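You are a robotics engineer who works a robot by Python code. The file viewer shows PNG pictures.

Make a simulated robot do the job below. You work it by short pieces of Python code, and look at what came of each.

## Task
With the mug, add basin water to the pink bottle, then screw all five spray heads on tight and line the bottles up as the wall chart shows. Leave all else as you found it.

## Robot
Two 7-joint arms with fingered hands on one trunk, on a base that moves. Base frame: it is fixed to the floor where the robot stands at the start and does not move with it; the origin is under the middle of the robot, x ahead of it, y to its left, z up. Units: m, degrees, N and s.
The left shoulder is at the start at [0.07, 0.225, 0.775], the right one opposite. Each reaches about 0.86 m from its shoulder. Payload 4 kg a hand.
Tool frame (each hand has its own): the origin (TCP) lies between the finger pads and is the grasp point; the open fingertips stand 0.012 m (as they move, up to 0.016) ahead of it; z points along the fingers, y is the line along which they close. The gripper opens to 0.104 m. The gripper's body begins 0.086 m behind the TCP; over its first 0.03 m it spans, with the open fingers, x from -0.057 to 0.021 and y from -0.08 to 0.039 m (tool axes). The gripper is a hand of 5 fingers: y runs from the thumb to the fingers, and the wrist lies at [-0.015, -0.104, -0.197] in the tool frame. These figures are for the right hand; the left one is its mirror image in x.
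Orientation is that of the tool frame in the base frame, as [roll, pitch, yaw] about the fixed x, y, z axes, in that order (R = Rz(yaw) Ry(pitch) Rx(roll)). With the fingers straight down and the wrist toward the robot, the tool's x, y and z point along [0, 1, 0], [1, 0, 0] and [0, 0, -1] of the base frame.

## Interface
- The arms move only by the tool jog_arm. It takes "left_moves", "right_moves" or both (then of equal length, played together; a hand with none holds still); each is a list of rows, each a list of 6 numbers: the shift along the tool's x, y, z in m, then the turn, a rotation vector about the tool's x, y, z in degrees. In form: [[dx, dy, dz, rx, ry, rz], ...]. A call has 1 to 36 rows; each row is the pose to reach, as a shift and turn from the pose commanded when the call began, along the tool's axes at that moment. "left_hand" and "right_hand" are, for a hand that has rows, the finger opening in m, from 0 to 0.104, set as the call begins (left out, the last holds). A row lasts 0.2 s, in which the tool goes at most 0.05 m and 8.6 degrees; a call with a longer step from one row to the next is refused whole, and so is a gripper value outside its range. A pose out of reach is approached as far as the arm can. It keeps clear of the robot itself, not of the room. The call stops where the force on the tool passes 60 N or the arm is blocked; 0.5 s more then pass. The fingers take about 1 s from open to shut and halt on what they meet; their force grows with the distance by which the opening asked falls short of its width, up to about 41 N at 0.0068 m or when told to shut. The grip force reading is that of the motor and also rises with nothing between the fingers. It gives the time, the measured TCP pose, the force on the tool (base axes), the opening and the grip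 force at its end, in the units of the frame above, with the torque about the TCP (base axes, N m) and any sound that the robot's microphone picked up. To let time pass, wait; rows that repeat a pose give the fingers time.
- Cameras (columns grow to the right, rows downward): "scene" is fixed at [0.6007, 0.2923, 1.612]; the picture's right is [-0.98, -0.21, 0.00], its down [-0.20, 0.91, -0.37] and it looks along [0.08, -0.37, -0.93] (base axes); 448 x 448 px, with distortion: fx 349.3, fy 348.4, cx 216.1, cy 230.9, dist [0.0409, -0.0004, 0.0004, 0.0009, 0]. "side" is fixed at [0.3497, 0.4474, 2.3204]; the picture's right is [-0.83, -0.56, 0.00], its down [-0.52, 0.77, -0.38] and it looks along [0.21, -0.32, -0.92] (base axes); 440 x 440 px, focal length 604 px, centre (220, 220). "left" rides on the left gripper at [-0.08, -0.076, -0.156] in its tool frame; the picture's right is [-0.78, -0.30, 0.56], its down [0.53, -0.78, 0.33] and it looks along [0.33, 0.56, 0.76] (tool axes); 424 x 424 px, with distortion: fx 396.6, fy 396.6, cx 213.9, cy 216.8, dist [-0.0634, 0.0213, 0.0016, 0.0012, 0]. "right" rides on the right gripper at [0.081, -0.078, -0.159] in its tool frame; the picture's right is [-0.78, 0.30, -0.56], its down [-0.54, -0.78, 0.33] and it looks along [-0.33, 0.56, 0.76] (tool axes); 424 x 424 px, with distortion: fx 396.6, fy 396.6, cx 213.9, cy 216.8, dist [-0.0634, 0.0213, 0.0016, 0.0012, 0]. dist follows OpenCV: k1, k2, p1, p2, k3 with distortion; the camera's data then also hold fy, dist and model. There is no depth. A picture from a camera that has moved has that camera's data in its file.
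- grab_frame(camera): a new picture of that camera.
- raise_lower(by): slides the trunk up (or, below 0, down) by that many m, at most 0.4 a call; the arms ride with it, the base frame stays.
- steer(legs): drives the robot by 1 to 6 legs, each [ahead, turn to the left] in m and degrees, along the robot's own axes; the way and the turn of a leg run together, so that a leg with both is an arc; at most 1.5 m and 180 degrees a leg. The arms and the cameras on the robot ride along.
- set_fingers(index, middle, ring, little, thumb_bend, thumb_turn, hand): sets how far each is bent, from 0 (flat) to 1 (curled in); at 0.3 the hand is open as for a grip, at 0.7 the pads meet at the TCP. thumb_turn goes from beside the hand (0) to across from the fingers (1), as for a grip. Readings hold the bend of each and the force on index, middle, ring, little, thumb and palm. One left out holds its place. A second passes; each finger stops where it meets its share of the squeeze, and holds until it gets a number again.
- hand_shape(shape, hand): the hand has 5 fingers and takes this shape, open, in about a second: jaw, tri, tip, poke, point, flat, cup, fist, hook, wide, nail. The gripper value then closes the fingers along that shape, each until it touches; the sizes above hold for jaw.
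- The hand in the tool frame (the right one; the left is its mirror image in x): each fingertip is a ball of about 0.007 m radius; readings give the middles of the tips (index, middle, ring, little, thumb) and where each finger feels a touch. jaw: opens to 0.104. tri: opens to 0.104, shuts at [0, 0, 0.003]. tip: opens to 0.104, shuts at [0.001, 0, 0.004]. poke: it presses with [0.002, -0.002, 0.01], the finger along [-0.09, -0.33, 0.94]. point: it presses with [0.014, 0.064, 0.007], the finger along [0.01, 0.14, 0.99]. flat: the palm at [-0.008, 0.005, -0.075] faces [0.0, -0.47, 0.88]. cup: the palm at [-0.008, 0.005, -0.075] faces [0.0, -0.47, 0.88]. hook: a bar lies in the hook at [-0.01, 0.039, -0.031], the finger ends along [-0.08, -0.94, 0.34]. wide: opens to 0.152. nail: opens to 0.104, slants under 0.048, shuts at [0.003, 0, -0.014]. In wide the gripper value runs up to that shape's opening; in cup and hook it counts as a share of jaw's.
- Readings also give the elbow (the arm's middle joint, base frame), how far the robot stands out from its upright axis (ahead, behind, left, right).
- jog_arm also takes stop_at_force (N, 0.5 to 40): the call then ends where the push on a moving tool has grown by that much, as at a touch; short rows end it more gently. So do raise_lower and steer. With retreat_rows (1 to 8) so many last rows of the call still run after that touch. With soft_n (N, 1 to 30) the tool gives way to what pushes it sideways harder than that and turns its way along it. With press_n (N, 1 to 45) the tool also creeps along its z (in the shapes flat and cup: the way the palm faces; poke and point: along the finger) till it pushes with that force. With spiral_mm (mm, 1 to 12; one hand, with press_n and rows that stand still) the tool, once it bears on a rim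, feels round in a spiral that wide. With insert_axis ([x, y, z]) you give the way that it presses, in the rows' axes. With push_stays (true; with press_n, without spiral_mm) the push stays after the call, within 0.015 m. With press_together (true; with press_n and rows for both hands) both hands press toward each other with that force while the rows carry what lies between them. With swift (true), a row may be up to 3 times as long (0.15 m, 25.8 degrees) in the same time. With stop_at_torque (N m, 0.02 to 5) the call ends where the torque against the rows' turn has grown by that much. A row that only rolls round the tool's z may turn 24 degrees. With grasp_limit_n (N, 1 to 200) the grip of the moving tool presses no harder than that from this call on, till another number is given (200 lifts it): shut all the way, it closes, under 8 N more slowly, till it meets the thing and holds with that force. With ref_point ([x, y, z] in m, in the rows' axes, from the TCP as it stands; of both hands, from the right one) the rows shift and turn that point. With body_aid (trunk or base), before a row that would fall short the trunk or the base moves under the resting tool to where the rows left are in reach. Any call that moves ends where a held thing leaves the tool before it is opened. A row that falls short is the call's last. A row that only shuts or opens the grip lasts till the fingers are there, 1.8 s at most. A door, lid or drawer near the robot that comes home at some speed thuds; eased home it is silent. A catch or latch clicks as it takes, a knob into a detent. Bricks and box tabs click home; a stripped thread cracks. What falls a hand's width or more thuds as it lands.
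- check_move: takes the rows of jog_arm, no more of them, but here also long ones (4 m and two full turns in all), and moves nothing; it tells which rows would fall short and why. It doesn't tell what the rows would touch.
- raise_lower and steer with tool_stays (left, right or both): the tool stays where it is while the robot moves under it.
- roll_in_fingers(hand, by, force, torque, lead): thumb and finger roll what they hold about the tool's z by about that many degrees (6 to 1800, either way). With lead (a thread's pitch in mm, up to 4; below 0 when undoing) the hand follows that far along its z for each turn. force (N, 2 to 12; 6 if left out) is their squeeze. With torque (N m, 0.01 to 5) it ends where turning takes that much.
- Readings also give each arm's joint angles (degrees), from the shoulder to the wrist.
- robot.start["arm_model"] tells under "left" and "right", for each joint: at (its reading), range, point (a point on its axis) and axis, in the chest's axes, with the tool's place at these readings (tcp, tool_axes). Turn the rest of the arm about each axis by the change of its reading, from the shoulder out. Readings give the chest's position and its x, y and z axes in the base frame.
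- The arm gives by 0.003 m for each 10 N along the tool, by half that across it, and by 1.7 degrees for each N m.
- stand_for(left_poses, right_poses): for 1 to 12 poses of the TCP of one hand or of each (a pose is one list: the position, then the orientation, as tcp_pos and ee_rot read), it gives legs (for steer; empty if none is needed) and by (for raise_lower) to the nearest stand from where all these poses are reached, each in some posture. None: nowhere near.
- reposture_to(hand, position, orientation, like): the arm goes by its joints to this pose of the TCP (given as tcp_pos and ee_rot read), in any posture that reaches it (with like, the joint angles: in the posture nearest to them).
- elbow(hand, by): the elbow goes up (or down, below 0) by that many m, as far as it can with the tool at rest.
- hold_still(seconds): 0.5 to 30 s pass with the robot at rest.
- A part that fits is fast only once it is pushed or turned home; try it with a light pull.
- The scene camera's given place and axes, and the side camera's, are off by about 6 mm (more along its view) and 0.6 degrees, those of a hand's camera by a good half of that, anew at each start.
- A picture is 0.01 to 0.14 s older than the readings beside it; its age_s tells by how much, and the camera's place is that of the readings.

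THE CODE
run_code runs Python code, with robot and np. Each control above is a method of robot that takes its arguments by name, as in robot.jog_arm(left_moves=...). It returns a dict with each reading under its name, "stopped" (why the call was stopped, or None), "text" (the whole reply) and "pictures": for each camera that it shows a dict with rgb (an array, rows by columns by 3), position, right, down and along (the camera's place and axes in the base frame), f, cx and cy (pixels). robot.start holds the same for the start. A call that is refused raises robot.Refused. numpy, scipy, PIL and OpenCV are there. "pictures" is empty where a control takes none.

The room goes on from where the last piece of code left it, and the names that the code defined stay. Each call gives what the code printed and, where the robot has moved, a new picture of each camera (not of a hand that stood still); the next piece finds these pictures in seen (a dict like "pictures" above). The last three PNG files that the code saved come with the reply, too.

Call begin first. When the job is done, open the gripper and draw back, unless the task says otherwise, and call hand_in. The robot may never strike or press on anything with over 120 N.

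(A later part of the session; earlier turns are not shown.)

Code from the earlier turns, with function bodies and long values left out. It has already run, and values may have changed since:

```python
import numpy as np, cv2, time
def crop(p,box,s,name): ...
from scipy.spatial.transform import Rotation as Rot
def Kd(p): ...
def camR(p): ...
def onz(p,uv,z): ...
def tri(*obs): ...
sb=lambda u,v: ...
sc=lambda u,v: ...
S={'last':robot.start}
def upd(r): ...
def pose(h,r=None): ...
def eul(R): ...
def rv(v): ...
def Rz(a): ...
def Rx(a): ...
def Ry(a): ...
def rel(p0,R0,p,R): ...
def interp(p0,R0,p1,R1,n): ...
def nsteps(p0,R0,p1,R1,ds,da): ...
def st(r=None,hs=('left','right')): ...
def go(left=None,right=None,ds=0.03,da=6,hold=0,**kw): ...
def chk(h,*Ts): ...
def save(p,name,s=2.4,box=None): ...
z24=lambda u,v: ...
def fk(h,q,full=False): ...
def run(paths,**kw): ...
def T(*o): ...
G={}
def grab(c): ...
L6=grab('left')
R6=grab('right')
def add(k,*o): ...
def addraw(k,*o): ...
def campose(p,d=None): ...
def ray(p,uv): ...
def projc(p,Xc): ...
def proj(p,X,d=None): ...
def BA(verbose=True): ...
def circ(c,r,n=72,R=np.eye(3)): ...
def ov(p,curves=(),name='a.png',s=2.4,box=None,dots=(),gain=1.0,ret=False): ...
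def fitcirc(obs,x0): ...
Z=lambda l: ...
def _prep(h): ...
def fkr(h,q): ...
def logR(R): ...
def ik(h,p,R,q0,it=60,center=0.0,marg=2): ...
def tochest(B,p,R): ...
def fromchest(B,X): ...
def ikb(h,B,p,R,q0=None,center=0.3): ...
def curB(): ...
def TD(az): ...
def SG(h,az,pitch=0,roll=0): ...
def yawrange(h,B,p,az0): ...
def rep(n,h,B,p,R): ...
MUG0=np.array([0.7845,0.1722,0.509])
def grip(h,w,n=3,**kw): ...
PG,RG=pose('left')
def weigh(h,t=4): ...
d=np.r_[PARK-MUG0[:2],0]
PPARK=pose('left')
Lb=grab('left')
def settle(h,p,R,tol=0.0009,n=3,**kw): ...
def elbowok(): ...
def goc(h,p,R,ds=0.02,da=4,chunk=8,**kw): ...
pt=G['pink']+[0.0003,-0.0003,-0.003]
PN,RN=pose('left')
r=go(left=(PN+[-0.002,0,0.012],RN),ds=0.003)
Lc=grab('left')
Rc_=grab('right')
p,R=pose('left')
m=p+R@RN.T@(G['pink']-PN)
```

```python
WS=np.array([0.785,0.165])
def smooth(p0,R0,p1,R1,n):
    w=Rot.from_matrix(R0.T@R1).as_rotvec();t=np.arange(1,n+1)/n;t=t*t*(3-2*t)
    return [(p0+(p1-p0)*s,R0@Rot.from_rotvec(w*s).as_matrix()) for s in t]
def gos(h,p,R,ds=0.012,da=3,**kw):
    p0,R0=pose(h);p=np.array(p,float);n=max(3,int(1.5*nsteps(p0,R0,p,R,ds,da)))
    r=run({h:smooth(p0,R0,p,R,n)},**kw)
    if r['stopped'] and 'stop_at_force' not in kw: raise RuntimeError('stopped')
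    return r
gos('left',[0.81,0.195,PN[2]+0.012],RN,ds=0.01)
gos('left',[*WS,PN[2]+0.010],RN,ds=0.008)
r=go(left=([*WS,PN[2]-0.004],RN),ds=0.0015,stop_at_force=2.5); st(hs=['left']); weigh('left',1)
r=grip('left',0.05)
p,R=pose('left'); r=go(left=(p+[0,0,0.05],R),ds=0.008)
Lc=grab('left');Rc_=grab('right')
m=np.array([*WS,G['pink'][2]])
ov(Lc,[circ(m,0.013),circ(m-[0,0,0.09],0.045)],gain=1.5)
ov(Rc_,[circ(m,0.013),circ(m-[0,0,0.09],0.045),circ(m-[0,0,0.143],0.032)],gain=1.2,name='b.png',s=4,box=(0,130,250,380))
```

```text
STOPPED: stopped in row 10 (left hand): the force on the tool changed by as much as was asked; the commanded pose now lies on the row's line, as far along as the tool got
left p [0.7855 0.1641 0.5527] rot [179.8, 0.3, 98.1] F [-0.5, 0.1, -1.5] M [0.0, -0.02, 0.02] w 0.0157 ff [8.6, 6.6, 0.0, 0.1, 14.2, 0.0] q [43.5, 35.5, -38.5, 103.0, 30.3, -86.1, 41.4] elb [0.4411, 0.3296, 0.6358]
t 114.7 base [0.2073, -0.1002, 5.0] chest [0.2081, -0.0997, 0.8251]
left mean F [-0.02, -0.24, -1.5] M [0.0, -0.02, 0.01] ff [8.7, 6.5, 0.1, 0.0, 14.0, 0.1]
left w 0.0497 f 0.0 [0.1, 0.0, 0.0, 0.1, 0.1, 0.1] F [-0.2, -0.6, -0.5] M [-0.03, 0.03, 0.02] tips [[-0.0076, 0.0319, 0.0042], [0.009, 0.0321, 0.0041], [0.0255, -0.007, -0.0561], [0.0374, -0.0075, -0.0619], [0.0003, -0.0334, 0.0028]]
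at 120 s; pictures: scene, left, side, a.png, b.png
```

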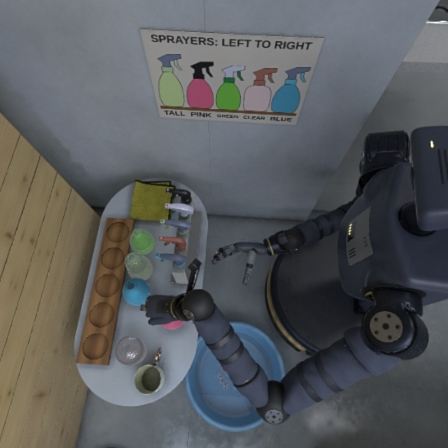

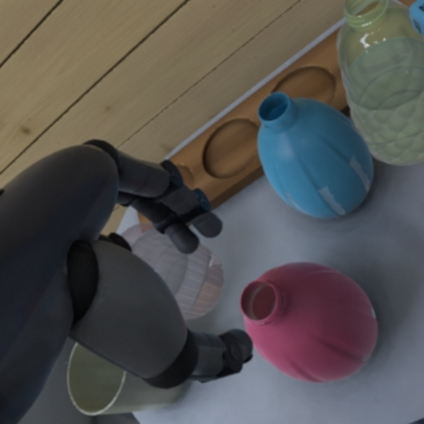

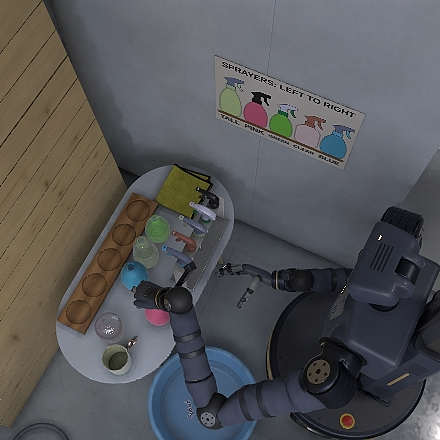

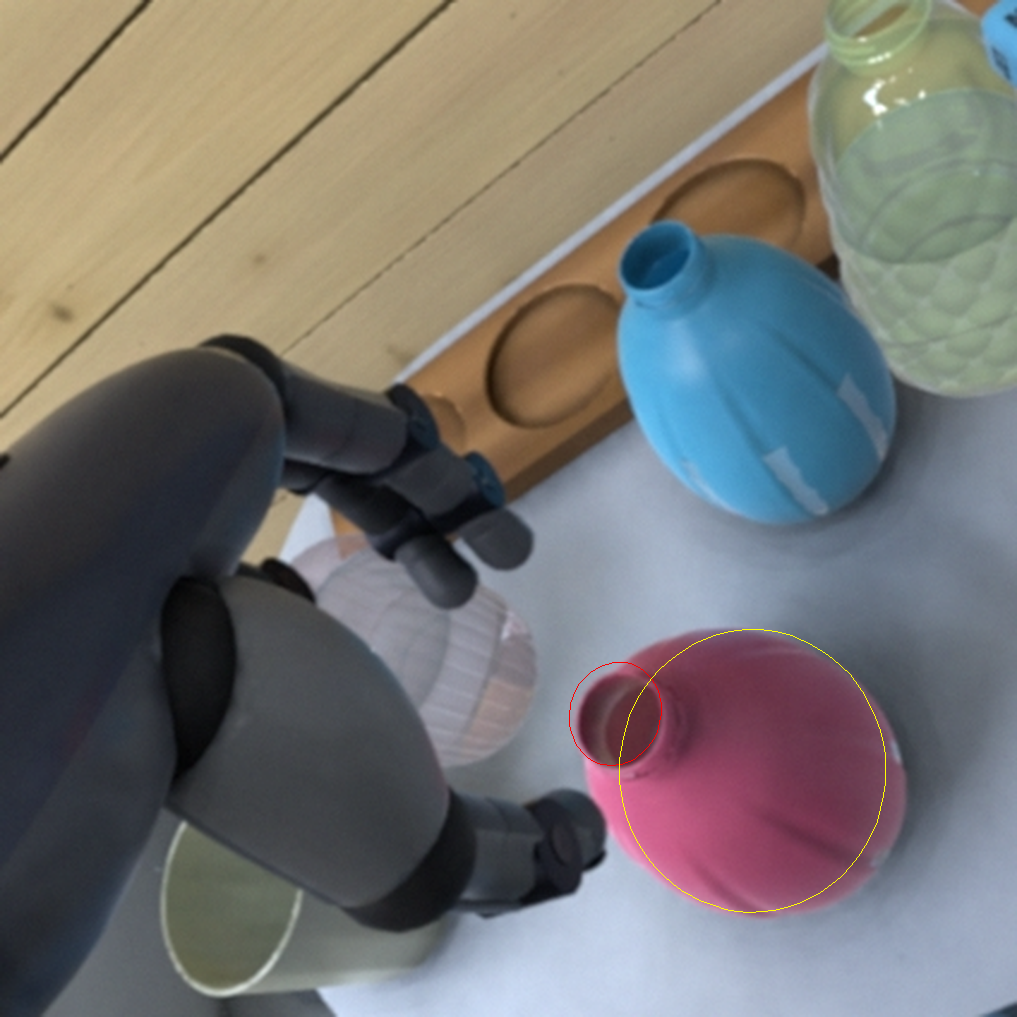

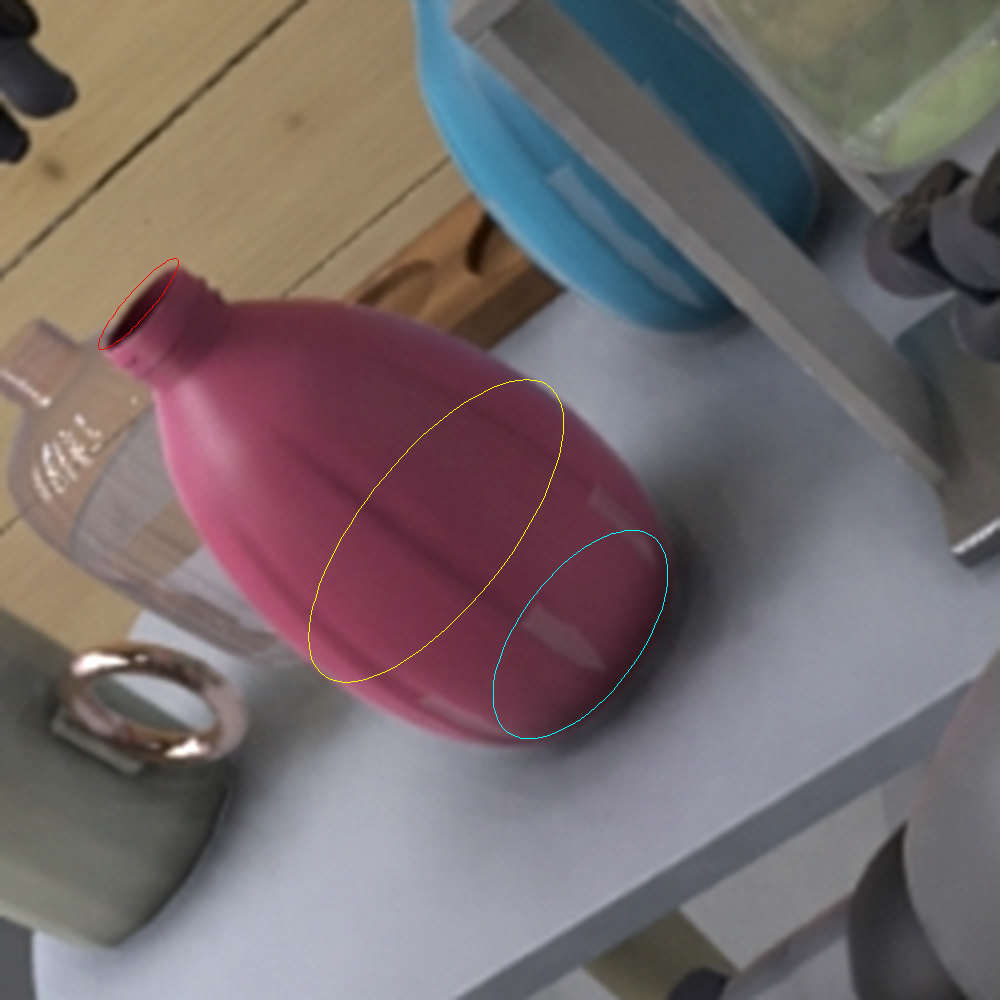

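```python
PKm,e=T((Lc,(626,721)),(Rc_,((142/4)*2.4,(130+307/4)*2.4)));print(PKm,e)
for hd in (5,15):
  for z in (0.75,0.82):
    B=[0.208,-0.1,hd,z];print(B)
    for y in (0.163,0.19):
      for az in (30,40,50):
        rep(f'y{y} az{az}','right',B,[0.784,y,0.482],SG('right',az,12))
for az in (30,40,50): chk('right',([0.784,0.163,0.482],SG('right',az,12)))
print('rack end',T((L6,(961,390)),(R6,(170,800))),T((L6,(886,245)),(R6,(296,692))))
```

```text
[0.782  0.1625 0.5554] [0.0, 0.0]
[0.208, -0.1, 5, 0.75]
   y0.163 az30 False [ 41. -21. -74.  60. -46. -84. 170.] elb [ 0.49 -0.16  0.53]
   y0.163 az40 True [ 31. -21. -61.  63. -60. -68. 162.] elb [ 0.45 -0.17  0.5 ]
   y0.163 az50 True [ 25. -18. -54.  71. -59. -53. 153.] elb [ 0.43 -0.19  0.47]
   y0.19 az30 False [ 43. -21. -77.  60. -42. -84. 170.] elb [ 0.49 -0.16  0.53]
   y0.19 az40 False [ 42. -21. -75.  58. -45. -75. 170.] elb [ 0.49 -0.16  0.53]
   y0.19 az50 True [ 30. -20. -58.  64. -58. -55. 158.] elb [ 0.45 -0.17  0.49]
[0.208, -0.1, 5, 0.82]
   y0.163 az30 False [ 31. -21. -66.  56. -59. -74. 170.] elb [ 0.45 -0.17  0.56]
   y0.163 az40 True [ 34. -21. -71.  49. 123.  68.  -1.] elb [ 0.46 -0.17  0.57]
   y0.163 az50 True [ 25. -18. -55.  58. -69. -49. 168.] elb [ 0.43 -0.19  0.54]
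   y0.19 az30 False [ 33. -21. -70.  56. -53. -75. 170.] elb [ 0.46 -0.17  0.57]
   y0.19 az40 False [ 31. -21. -66.  54. -58. -64. 170.] elb [ 0.45 -0.17  0.57]
   y0.19 az50 True [ 32. -21. -64.  50. 116.  54.  -5.] elb [ 0.45 -0.17  0.57]
[0.208, -0.1, 15, 0.75]
   y0.163 az30 True [ 29. -20. -53.  64. -67. -80. 164.] elb [ 0.46 -0.14  0.49]
   y0.163 az40 True [ 24. -15. -49.  74. -66. -67. 156.] elb [ 0.44 -0.16  0.47]
   y0.163 az50 True [ 20. -12. -44.  81. -62. -54. 148.] elb [ 0.43 -0.19  0.45]
   y0.19 az30 True [ 38. -21. -62.  56. -56. -85. 170.] elb [ 0.48 -0.12  0.52]
   y0.19 az40 True [ 28. -18. -52.  67. -64. -69. 160.] elb [ 0.46 -0.15  0.48]
   y0.19 az50 True [ 24. -14. -47.  75. -62. -56. 152.] elb [ 0.44 -0.17  0.47]
[0.208, -0.1, 15, 0.82]
   y0.163 az30 True [ 30. -20. -56.  50. 113.  77.  -3.] elb [ 0.46 -0.13  0.56]
   y0.163 az40 True [ 22. -16. -48.  62. -74. -62. 169.] elb [ 0.43 -0.16  0.54]
   y0.163 az50 True [ 17. -13. -42.  70. -73. -48. 162.] elb [ 0.42 -0.19  0.52]
   y0.19 az30 False [ 29. -21. -53.  54. -67. -75. 170.] elb [ 0.45 -0.13  0.56]
   y0.19 az40 True [ 29. -18. -56.  53. 112.  67.  -6.] elb [ 0.46 -0.14  0.56]
   y0.19 az50 True [ 22. -16. -46.  63. -73. -51. 166.] elb [ 0.43 -0.17  0.53]
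right hand would fall short: row 1 (row 1: the arm would meet the robot's body; short by 0.061 m and 10.0 degrees; no clear posture reaches the last pose from here; it does with the tool turned by [-7.0, 21.0, 21.0] degrees about the base axes; with body_aid the robot looks for a place from which the rows are in reach)
right fingertips at the last pose, as now bent (base frame): [[0.817, 0.115, 0.487], [0.815, 0.112, 0.471], [0.808, 0.109, 0.455], [0.789, 0.1, 0.444], [0.756, 0.215, 0.482]]
right hand would fall short: row 1 (row 1: the arm would meet the robot's body; short by 0.043 m and 5.0 degrees; no clear posture reaches the last pose from here; it does with the tool turned by [5.0, 4.0, 29.0] degrees about the base axes; with body_aid the robot looks for a place from which the rows are in reach)
right fingertips at the last pose, as now bent (base frame): [[0.824, 0.121, 0.487], [0.823, 0.119, 0.471], [0.817, 0.114, 0.455], [0.8, 0.101, 0.444], [0.747, 0.209, 0.482]]
right hand would fall short: row 1 (row 1: the arm would meet the robot's body; short by 0.017 m and 1.0 degrees; the last pose is in reach with the trunk moved by -0.1 m; with body_aid the robot looks for a place from which the rows are in reach)
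right fingertips at the last pose, as now bent (base frame): [[0.831, 0.129, 0.487], [0.83, 0.126, 0.471], [0.825, 0.12, 0.455], [0.81, 0.105, 0.444], [0.74, 0.202, 0.482]]
rack end (array([0.7627, 0.0446, 0.4186]), [0.0007, 0.0007]) (array([0.7611, 0.0492, 0.5715]), [0.0006, 0.0006])
at 120 s; pictures: scene, side
```

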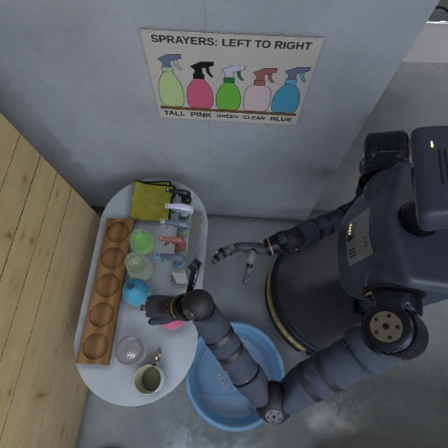

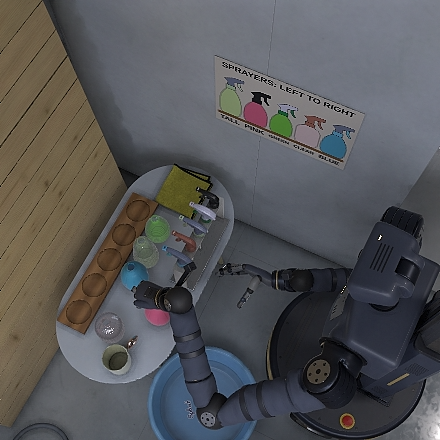

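```python
def neck_pick(m,az=8,F=15):
    R=TD(az);pt=np.array(m)+[0,0,-0.003]
    r=go(left=(pt,R),ds=0.005,stop_at_force=3)
    if r['stopped']: raise RuntimeError('touch')
    settle('left',pt,R); r=grip('left',0.0,n=4,grasp_limit_n=F); return pose('left')
def neck_put(xy,z,R):
    r=go(left=([*xy,z-0.005],R),ds=0.0015,stop_at_force=2.5); st(hs=['left'])
    grip('left',0.05); p,R=pose('left'); go(left=(p+[0,0,0.05],R),ds=0.008)
PN,RN=neck_pick(PKm)
go(left=(PN+[0,0,0.008],RN),ds=0.003)
WS=np.array([0.753,0.18])
gos('left',[WS[0]+.002,WS[1]+.002,PN[2]+0.008],RN,ds=0.008)
neck_put(WS+.002,PN[2],RN)
Lc=grab('left');Rc_=grab('right');m=np.array([*WS,G['pink'][2]])
ov(Lc,[circ(m,0.013),circ(m-[0,0,0.09],0.045)],gain=1.5)
ov(Rc_,[circ(m,0.013),circ(m-[0,0,0.09],0.045),circ(m-[0,0,0.143],0.032)],gain=1.2,name='b.png',s=4,box=(0,150,250,400))
p,R=pose('left'); goc('left',p+[0.03,0.03,0.08],R)
r=go(right=([0.60,0.0,0.52],SG('right',60,12)),ds=0.015)
r=upd(robot.steer(legs=[[0,10]])); st()
for az in (50,58,65): chk('right',([*WS,0.482],SG('right',az,12)))
```

```text
settled left [0.0001 0.0008 0.0004] [ 0.  -0.3  0.1]
left w 0.0145 f 14.9 [6.6, 7.2, 0.0, 0.0, 13.6, 0.0] F [0.9, 0.9, -0.8] M [0.03, -0.01, -0.02] tips [[-0.0095, 0.0116, 0.004], [0.0088, 0.0129, 0.0047], [0.0251, -0.0068, -0.0633], [0.0364, -0.0077, -0.0688], [-0.0002, -0.0191, 0.0036]]
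STOPPED: stopped in row 9 (left hand): the force on the tool changed by as much as was asked; the commanded pose now lies on the row's line, as far along as the tool got
left p [0.7537 0.1832 0.5513] rot [179.8, -0.4, 98.1] F [0.7, 0.0, -1.0] M [0.0, 0.04, 0.0] w 0.0152 ff [8.1, 7.7, 0.0, 0.0, 14.7, 0.0] q [39.0, 40.1, -35.8, 109.5, 31.2, -87.0, 41.9] elb [0.413, 0.3512, 0.6335]
t 131.3 base [0.2073, -0.1002, 5.0] chest [0.2081, -0.0996, 0.8251]
left w 0.0493 f 0.1 [0.1, 0.1, 0.0, 0.1, 0.0, 0.0] F [0.4, -0.8, 0.4] M [0.0, 0.01, 0.02] tips [[-0.0097, 0.0321, 0.004], [0.009, 0.0324, 0.004], [0.0256, -0.0074, -0.0562], [0.037, -0.0079, -0.062], [0.0003, -0.0338, 0.0029]]
left p [0.7227 0.3072 0.6817] rot [179.8, 0.1, 108.0] F [0.3, -0.3, 0.9] M [0.03, -0.02, -0.01] w 0.0493 ff [0.0, 0.2, 0.0, 0.0, 0.0, 0.0] q [56.4, 38.2, -30.9, 102.4, 41.2, -99.0, 34.3] elb [0.3869, 0.3835, 0.6943]
right p [0.5784 0.0648 0.5196] rot [-179.9, -78.0, 70.1] F [0.5, 0.6, 0.9] M [-0.01, 0.02, 0.03] w 0.1039 ff [0.0, 0.0, 0.0, 0.0, 0.0, 0.0] q [-29.4, -6.6, -33.3, 118.6, -47.9, -17.2, 110.2] elb [0.1825, -0.29, 0.5336]
t 138.6 base [0.2092, -0.0972, 15.4] chest [0.2079, -0.0996, 0.8248]
every row is in reach
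right fingertips at the last pose, as now bent (base frame): [[0.8, 0.146, 0.488], [0.799, 0.144, 0.471], [0.794, 0.138, 0.455], [0.778, 0.123, 0.444], [0.709, 0.22, 0.482]]
every row is in reach
right fingertips at the last pose, as now bent (base frame): [[0.804, 0.153, 0.488], [0.803, 0.15, 0.471], [0.799, 0.144, 0.455], [0.786, 0.127, 0.444], [0.704, 0.213, 0.482]]
every row is in reach
right fingertips at the last pose, as now bent (base frame): [[0.807, 0.16, 0.488], [0.807, 0.157, 0.471], [0.803, 0.15, 0.455], [0.792, 0.131, 0.444], [0.7, 0.207, 0.482]]
at 139 s; pictures: scene, right, left, side, a.png, b.png
```

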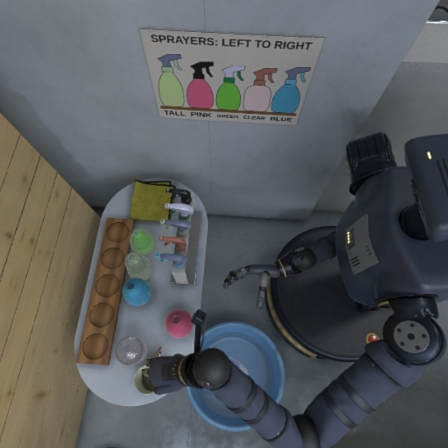

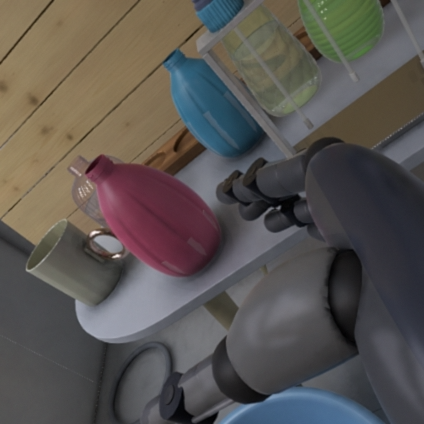

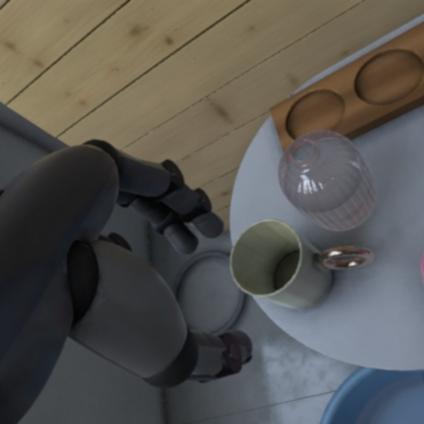

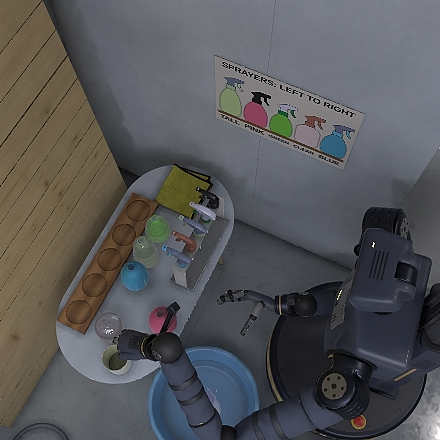

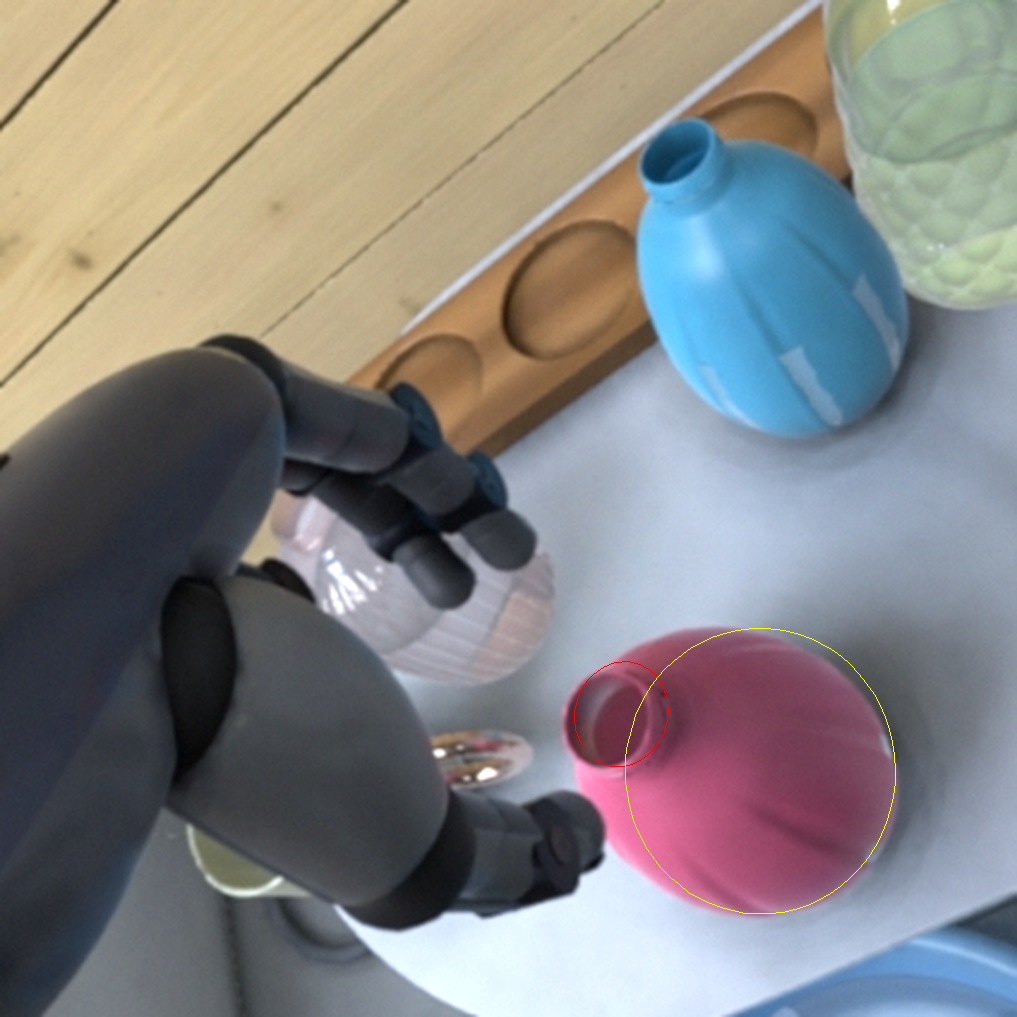

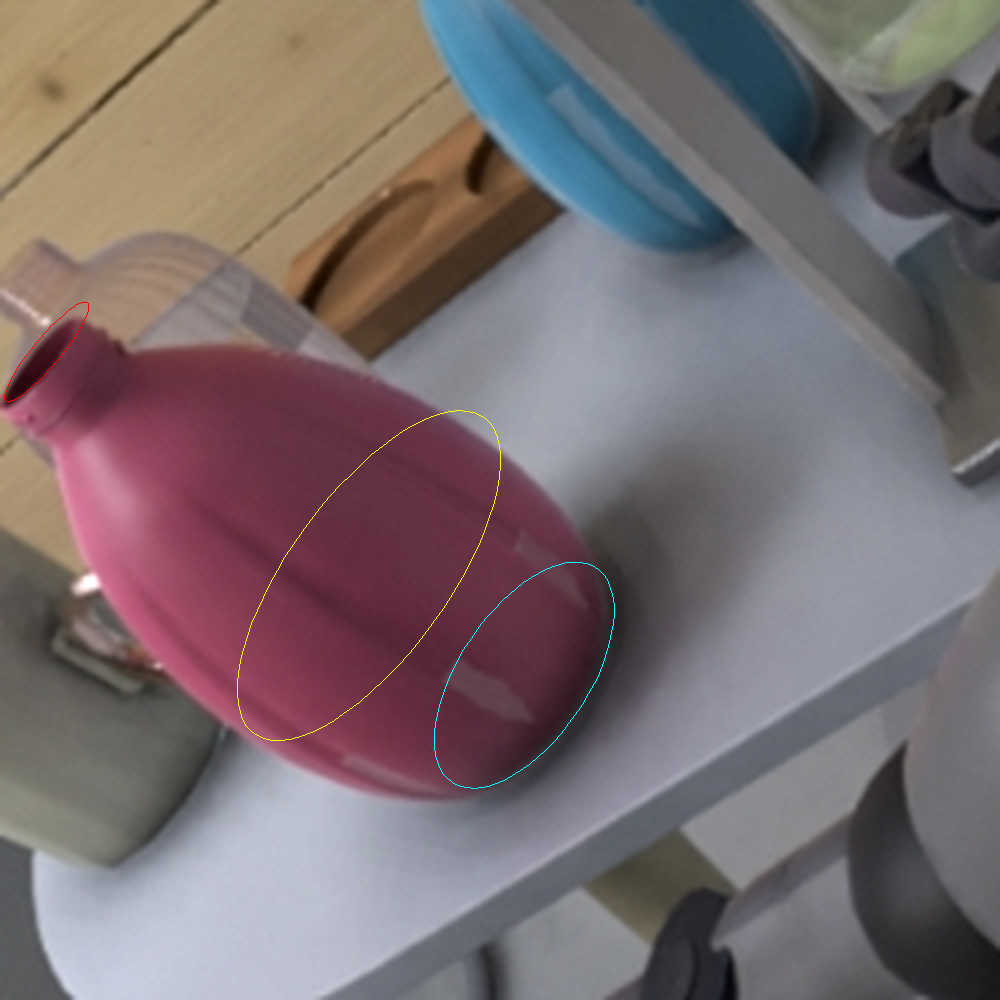

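```python
PKm,e=T((Lc,(610,722)),(Rc_,((44/4)*2.4,(150+362/4)*2.4)));print(PKm,e)
RV=SG('right',50,12);zh=Rz(50)@[1,0,0]
PV=np.array([PKm[0],PKm[1],0.479])+0.003*zh
r=go(right=(PV-0.085*zh+0.008*RV[:,1]*-1+[0,0,0.008],RV),ds=0.012); st(hs=['right'])
r=go(right=(PV-0.04*zh,RV),ds=0.008,stop_at_force=3); settle('right',PV-0.04*zh,RV)
Rd=grab('right');ov(Rd,[circ(PKm,0.013),circ(PKm-[0,0,0.09],0.045)],gain=1.2)
r=go(right=(PV,RV),ds=0.005,stop_at_force=2); st(hs=['right'])
Rd=grab('right');ov(Rd,[circ(PKm,0.013),circ(PKm-[0,0,0.09],0.045)],gain=1.2,name='b.png')
```

```text
[0.7527 0.1836 0.5542] [0.0005, 0.0005]
right p [0.6937 0.1273 0.4864] rot [-179.4, -78.3, 49.3] F [0.1, -0.8, 0.7] M [-0.01, -0.01, -0.02] w 0.1039 ff [0.0, 0.1, 0.0, 0.0, 0.0, 0.0] q [12.0, -1.2, -59.5, 88.0, -67.3, -64.0, 162.6] elb [0.4037, -0.2547, 0.5027]
t 142.6 base [0.2092, -0.0972, 15.4] chest [0.208, -0.0995, 0.8245]
settled right [ 0.0011  0.0002 -0.0008] [-0.3 -0.2 -0.1]
right p [0.7544 0.1864 0.4787] rot [-178.8, -78.2, 48.8] F [0.0, 0.7, -0.2] M [0.03, 0.01, 0.04] w 0.1039 ff [0.0, 0.0, 0.0, 0.0, 0.1, 0.0] q [28.8, -7.6, -66.4, 66.8, -57.9, -65.1, 172.8] elb [0.4763, -0.1997, 0.5462]
t 148.9 base [0.2092, -0.0972, 15.4] chest [0.208, -0.0996, 0.8251]
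at 149 s; pictures: scene, right, side, a.png, b.png
```

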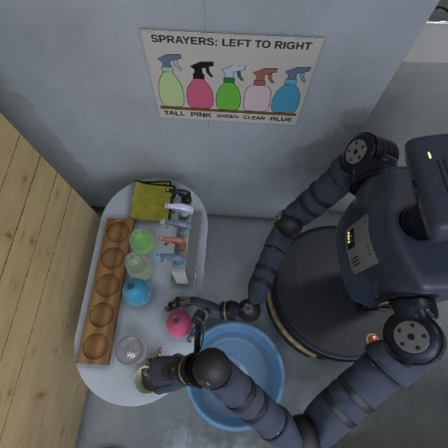

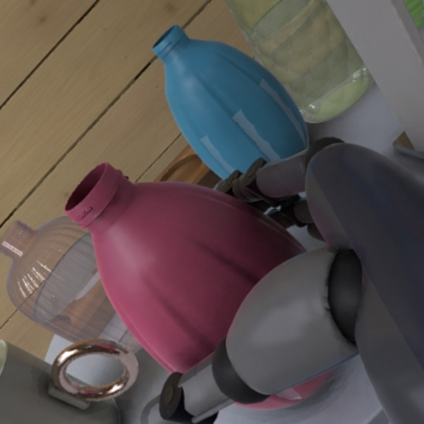

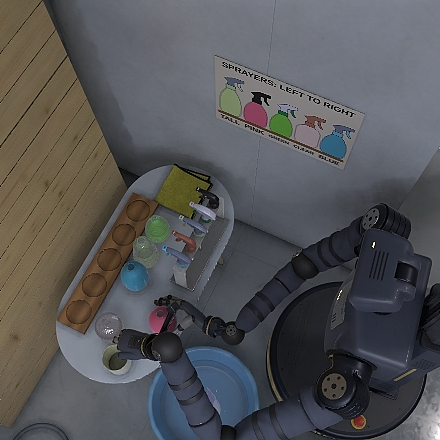

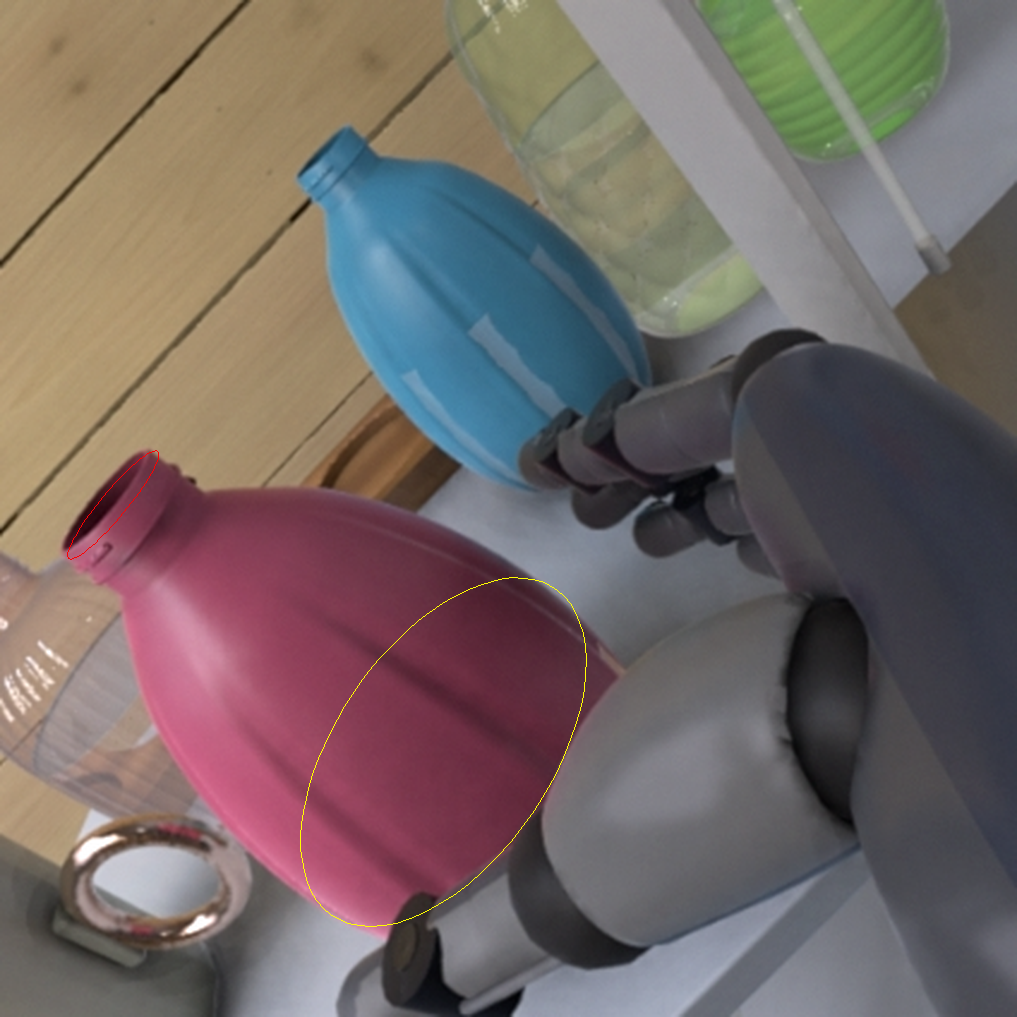

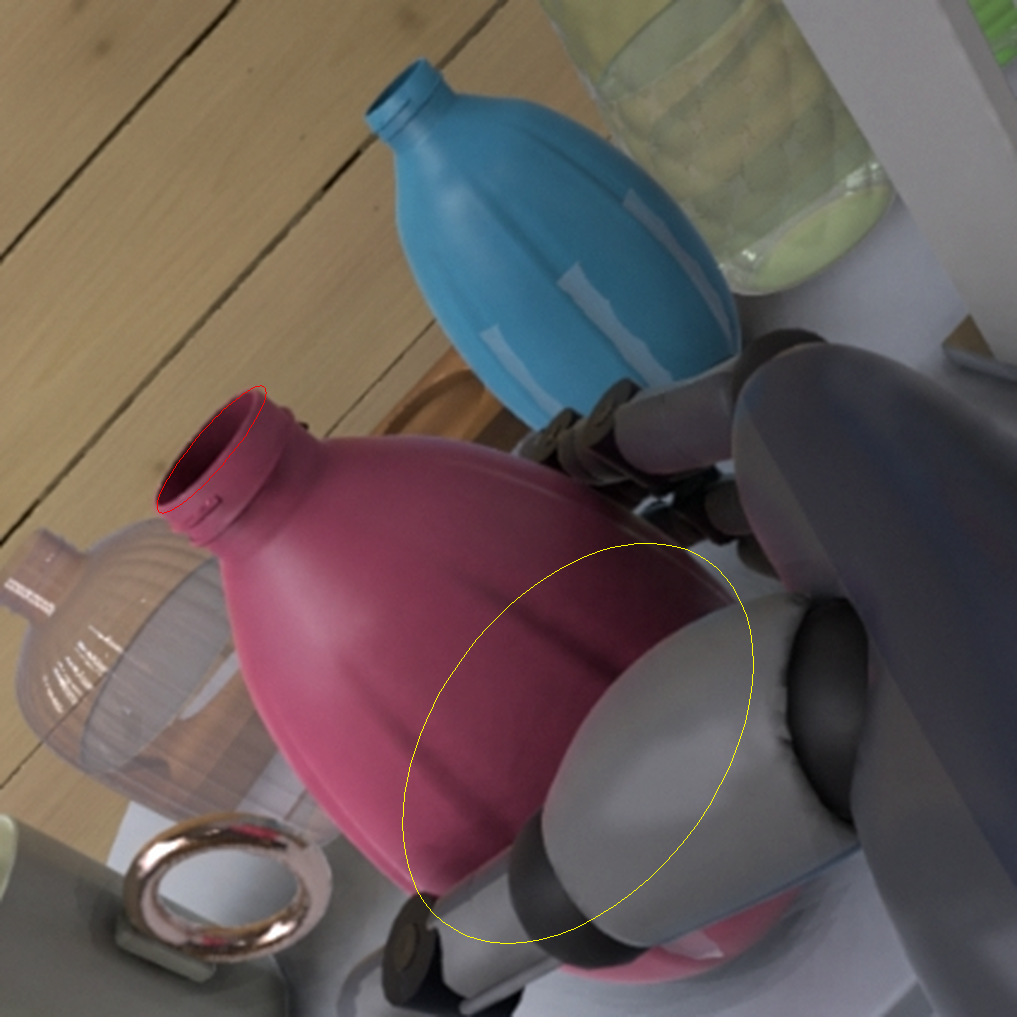

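```python
r=grip('right',0.0,n=4,grasp_limit_n=25); print(r['right_touch'])
PVG,RVG=pose('right'); BOT_T=(RVG.T@(PKm-PVG),RVG.T)
Rd=grab('right');ov(Rd,[circ(PKm,0.013),circ(PKm-[0,0,0.09],0.045)],gain=1.2)
r=go(right=(PVG+[-0.005,0,0.02],RVG),ds=0.004); W0=weigh('right',15); st(hs=['right'])
Rd=grab('right');p,R=pose('right');m=p+R@BOT_T[0];Rb=R@BOT_T[1]
ov(Rd,[circ(m,0.013,R=Rb),circ(m-Rb@[0,0,0.09],0.045,R=Rb)],gain=1.2,name='b.png')
```

```text
right w 0.079 f 24.6 [12.0, 8.0, 3.1, 1.9, 25.1, 0.0] F [-0.2, 1.1, 1.0] M [-0.04, -0.05, -0.03] tips [[0.0063, 0.0451, 0.0045], [-0.0107, 0.0481, 0.0042], [-0.0282, 0.0501, 0.0], [-0.0426, 0.0432, -0.0132], [0.0016, -0.0465, 0.0028]]
[[0.0041, 0.0414, 0.0009], [-0.0124, 0.043, 0.0028], [-0.027, 0.0449, 0.0012], [-0.0418, 0.0373, -0.0153], [0.0007, -0.0415, 0.0011]]
right mean F [-0.04, -0.06, -2.35] M [-0.06, 0.01, -0.01] ff [11.5, 7.4, 3.6, 1.1, 23.5, 0.1]
right p [0.7487 0.1849 0.4991] rot [-179.0, -78.1, 48.9] F [0.5, 0.3, -2.0] M [-0.06, 0.01, -0.01] w 0.0771 ff [11.5, 7.4, 3.6, 1.1, 23.5, 0.1] q [34.1, -5.0, -73.7, 71.7, -49.5, -71.8, 172.5] elb [0.5009, -0.2038, 0.5562]
t 167.4 base [0.2092, -0.0972, 15.4] chest [0.2082, -0.0995, 0.8244]
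at 167 s; pictures: scene, right, side, a.png, b.png
```

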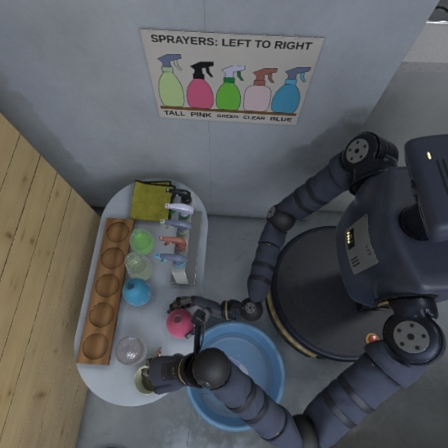

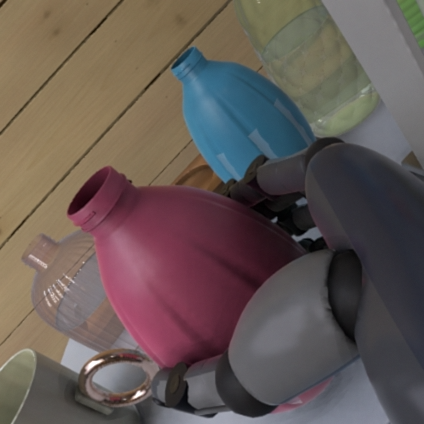

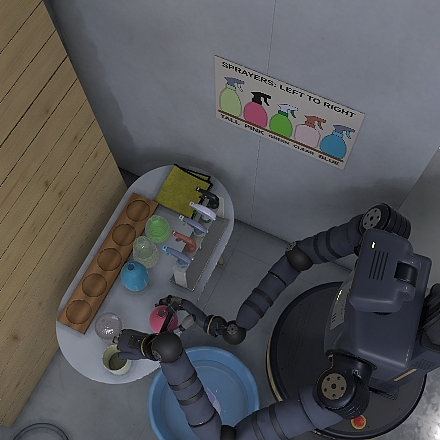

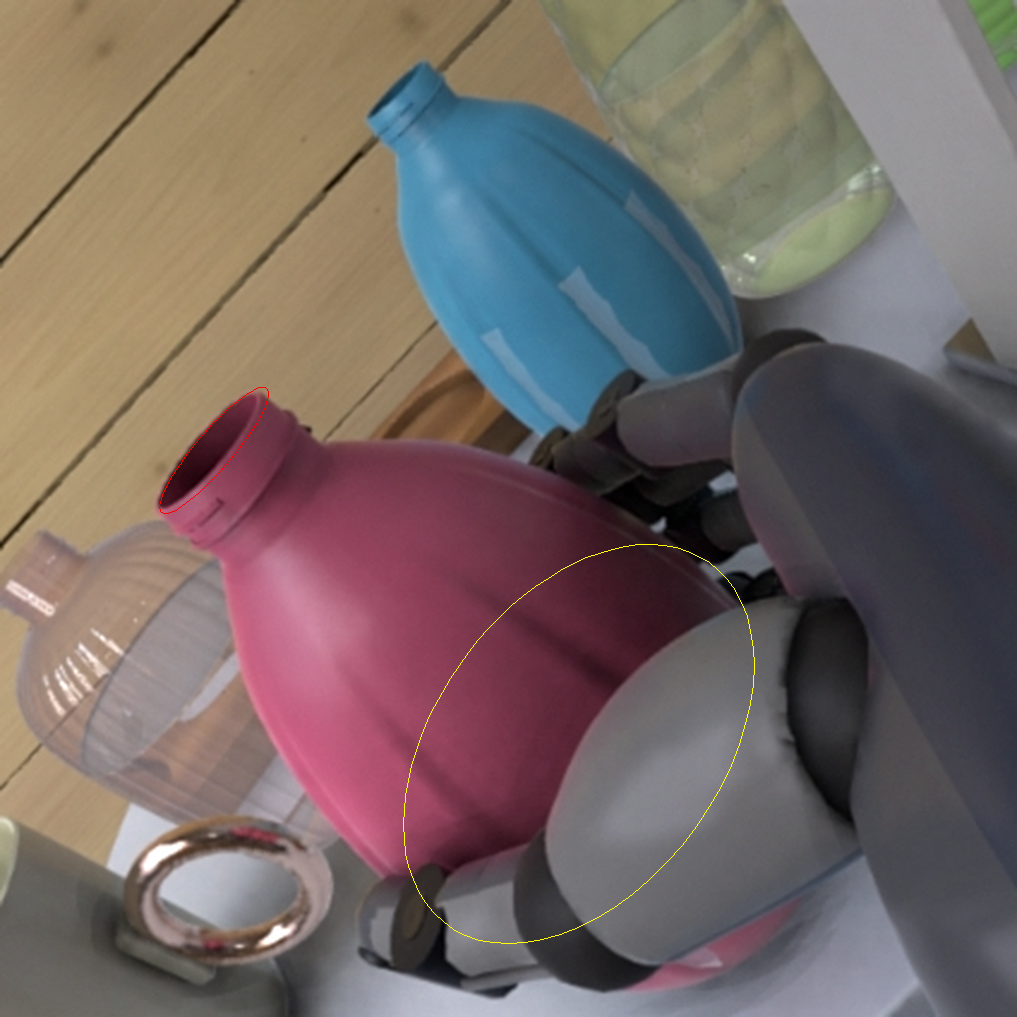

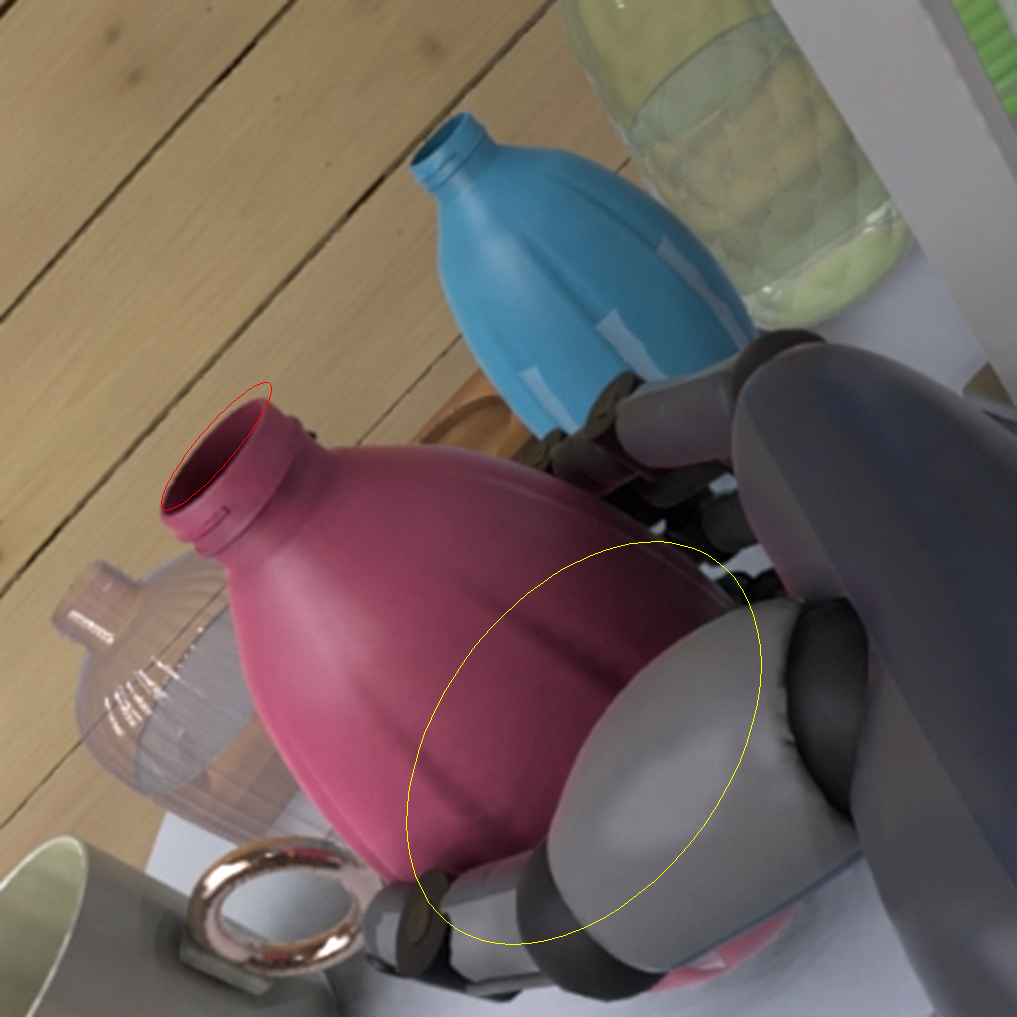

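```python
Lm=grab('left')
MP=np.mean([onz(Lm,uv,0.509) for uv in [(229,256),(304,262),(268,219),(266,298)]],0);print(MP,MUG0+d)
gos('right',[0.66,0.12,0.53],SG('right',58,12),ds=0.01); gos('right',[0.58,0.0,0.56],SG('right',62,12),ds=0.01); st(hs=['right'])
r=upd(robot.hand_shape(shape='jaw',hand='left')); print(r['left_gripper_width'])
goc('left',[0.74,0.26,0.68],TD(10),chunk=4)
r=upd(robot.elbow(hand='left',by=-0.06)); st(hs=['left'])
goc('left',[0.73,0.30,0.64],RG,chunk=4); st(hs=['left'])
goc('left',PPARK[0]-0.08*RG[:,2]+[0,0,0.08],RG,chunk=3); 
goc('left',PPARK[0]-0.07*RG[:,2]+[0,0,0.005],RG,chunk=3); st(hs=['left'])
Lb=grab('left'); ov(Lb,[circ(MP,0.039)],gain=1.5)
```

```text
[0.7942 0.3563 0.509 ] [0.795 0.36  0.509]
STOPPED: stopped in row 20 (right hand): the arm was blocked (forearm on something outside); the commanded pose is now the measured one
Traceback (most recent call last):
  File "code32", line 4, in <module>
    gos('right',[0.66,0.12,0.53],SG('right',58,12),ds=0.01); gos('right',[0.58,0.0,0.56],SG('right',62,12),ds=0.01); st(hs=['right'])
                                                             ~~~^^^^^^^^^^^^^^^^^^^^^^^^^^^^^^^^^^^^^^^^^^^^^^^^^^^
  File "code27", line 9, in gos
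    if r['stopped'] and 'stop_at_force' not in kw: raise RuntimeError('stopped')
                                                   ^^^^^^^^^^^^^^^^^^^^^^^^^^^^^
RuntimeError: stopped
at 176 s; hardest press of base, trunk or arm so far: 62 N; pictures: scene, right, side
```

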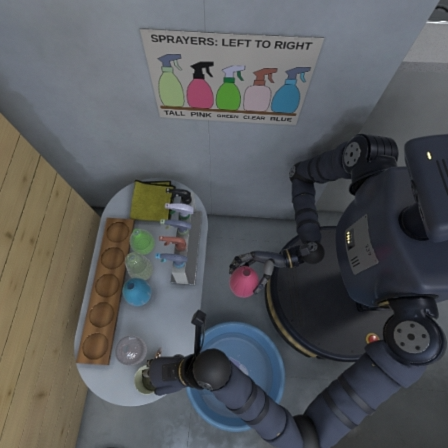

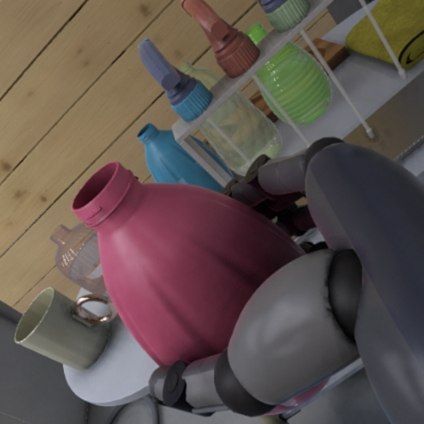

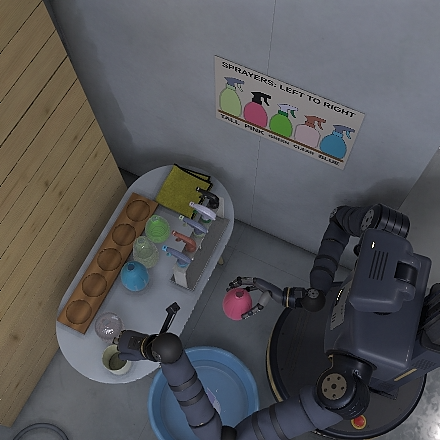

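```python
st(hs=['right']); print(S['last']['text'][-700:])
r=upd(robot.elbow(hand='right',by=-0.06)); st(hs=['right'])
weigh('right',5)
Rd=grab('right');p,R=pose('right');m=p+R@BOT_T[0];Rb=R@BOT_T[1]
ov(Rd,[circ(m,0.013,R=Rb),circ(m-Rb@[0,0,0.09],0.045,R=Rb)],gain=1.2,name='b.png')
```

```text
right p [0.5815 0.0295 0.5635] rot [-176.7, -78.4, 58.7] F [-0.2, -0.3, -2.6] M [0.02, 0.0, -0.02] w 0.0765 ff [11.1, 6.7, 2.7, 3.8, 24.1, 0.0] q [15.8, 25.6, -80.5, 127.9, -56.9, -79.8, 157.1] elb [0.4513, -0.397, 0.5325]
t 176.4 base [0.2095, -0.0971, 15.6] chest [0.2084, -0.0997, 0.8247]
0144], [0.0002, -0.0418, 0.0]]
right_joint angles: [15.8, 25.6, -80.5, 127.9, -56.9, -79.8, 157.1]
right_elbow: [0.4513, -0.397, 0.5325]
right joints allow a turn about the tool's z of: [100.0, -350.0]
the right forearm leant on something, up to 64 N
trunk travel left (down, up): [-0.32, 0.62]
robot x, y, heading: [0.2095, -0.0971, 15.6]
stands out: [0.669, 0.27, 0.502, 0.414]
chest position: [0.2084, -0.0997, 0.8247]
chest axes: [[0.9645, 0.2641, -0.0003], [-0.2641, 0.9645, 0.0001], [0.0003, 0.0, 1.0]]
hardest press of base, trunk or arm so far: 62 N
stops so far: 2
stopped in row 20 (right hand): the arm was blocked (forearm on something outside); the commanded pose is now the measured one
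right p [0.5816 0.0298 0.5636] rot [-176.7, -78.4, 58.8] F [-0.1, -0.7, -2.2] M [-0.01, -0.01, 0.02] w 0.0771 ff [11.5, 8.1, 3.9, 1.2, 25.0, 0.0] q [-9.6, 16.3, -56.8, 127.9, -62.9, -56.4, 142.7] elb [0.3153, -0.3824, 0.5065]
t 177.8 base [0.2096, -0.0971, 15.7] chest [0.2091, -0.0996, 0.8256]
right mean F [-0.04, -0.02, -2.4] M [-0.01, -0.03, 0.0] ff [11.4, 7.0, 3.1, 1.6, 23.3, 0.0]
at 183 s; hardest press of base, trunk or arm so far: 62 N; pictures: scene, side, b.png
```

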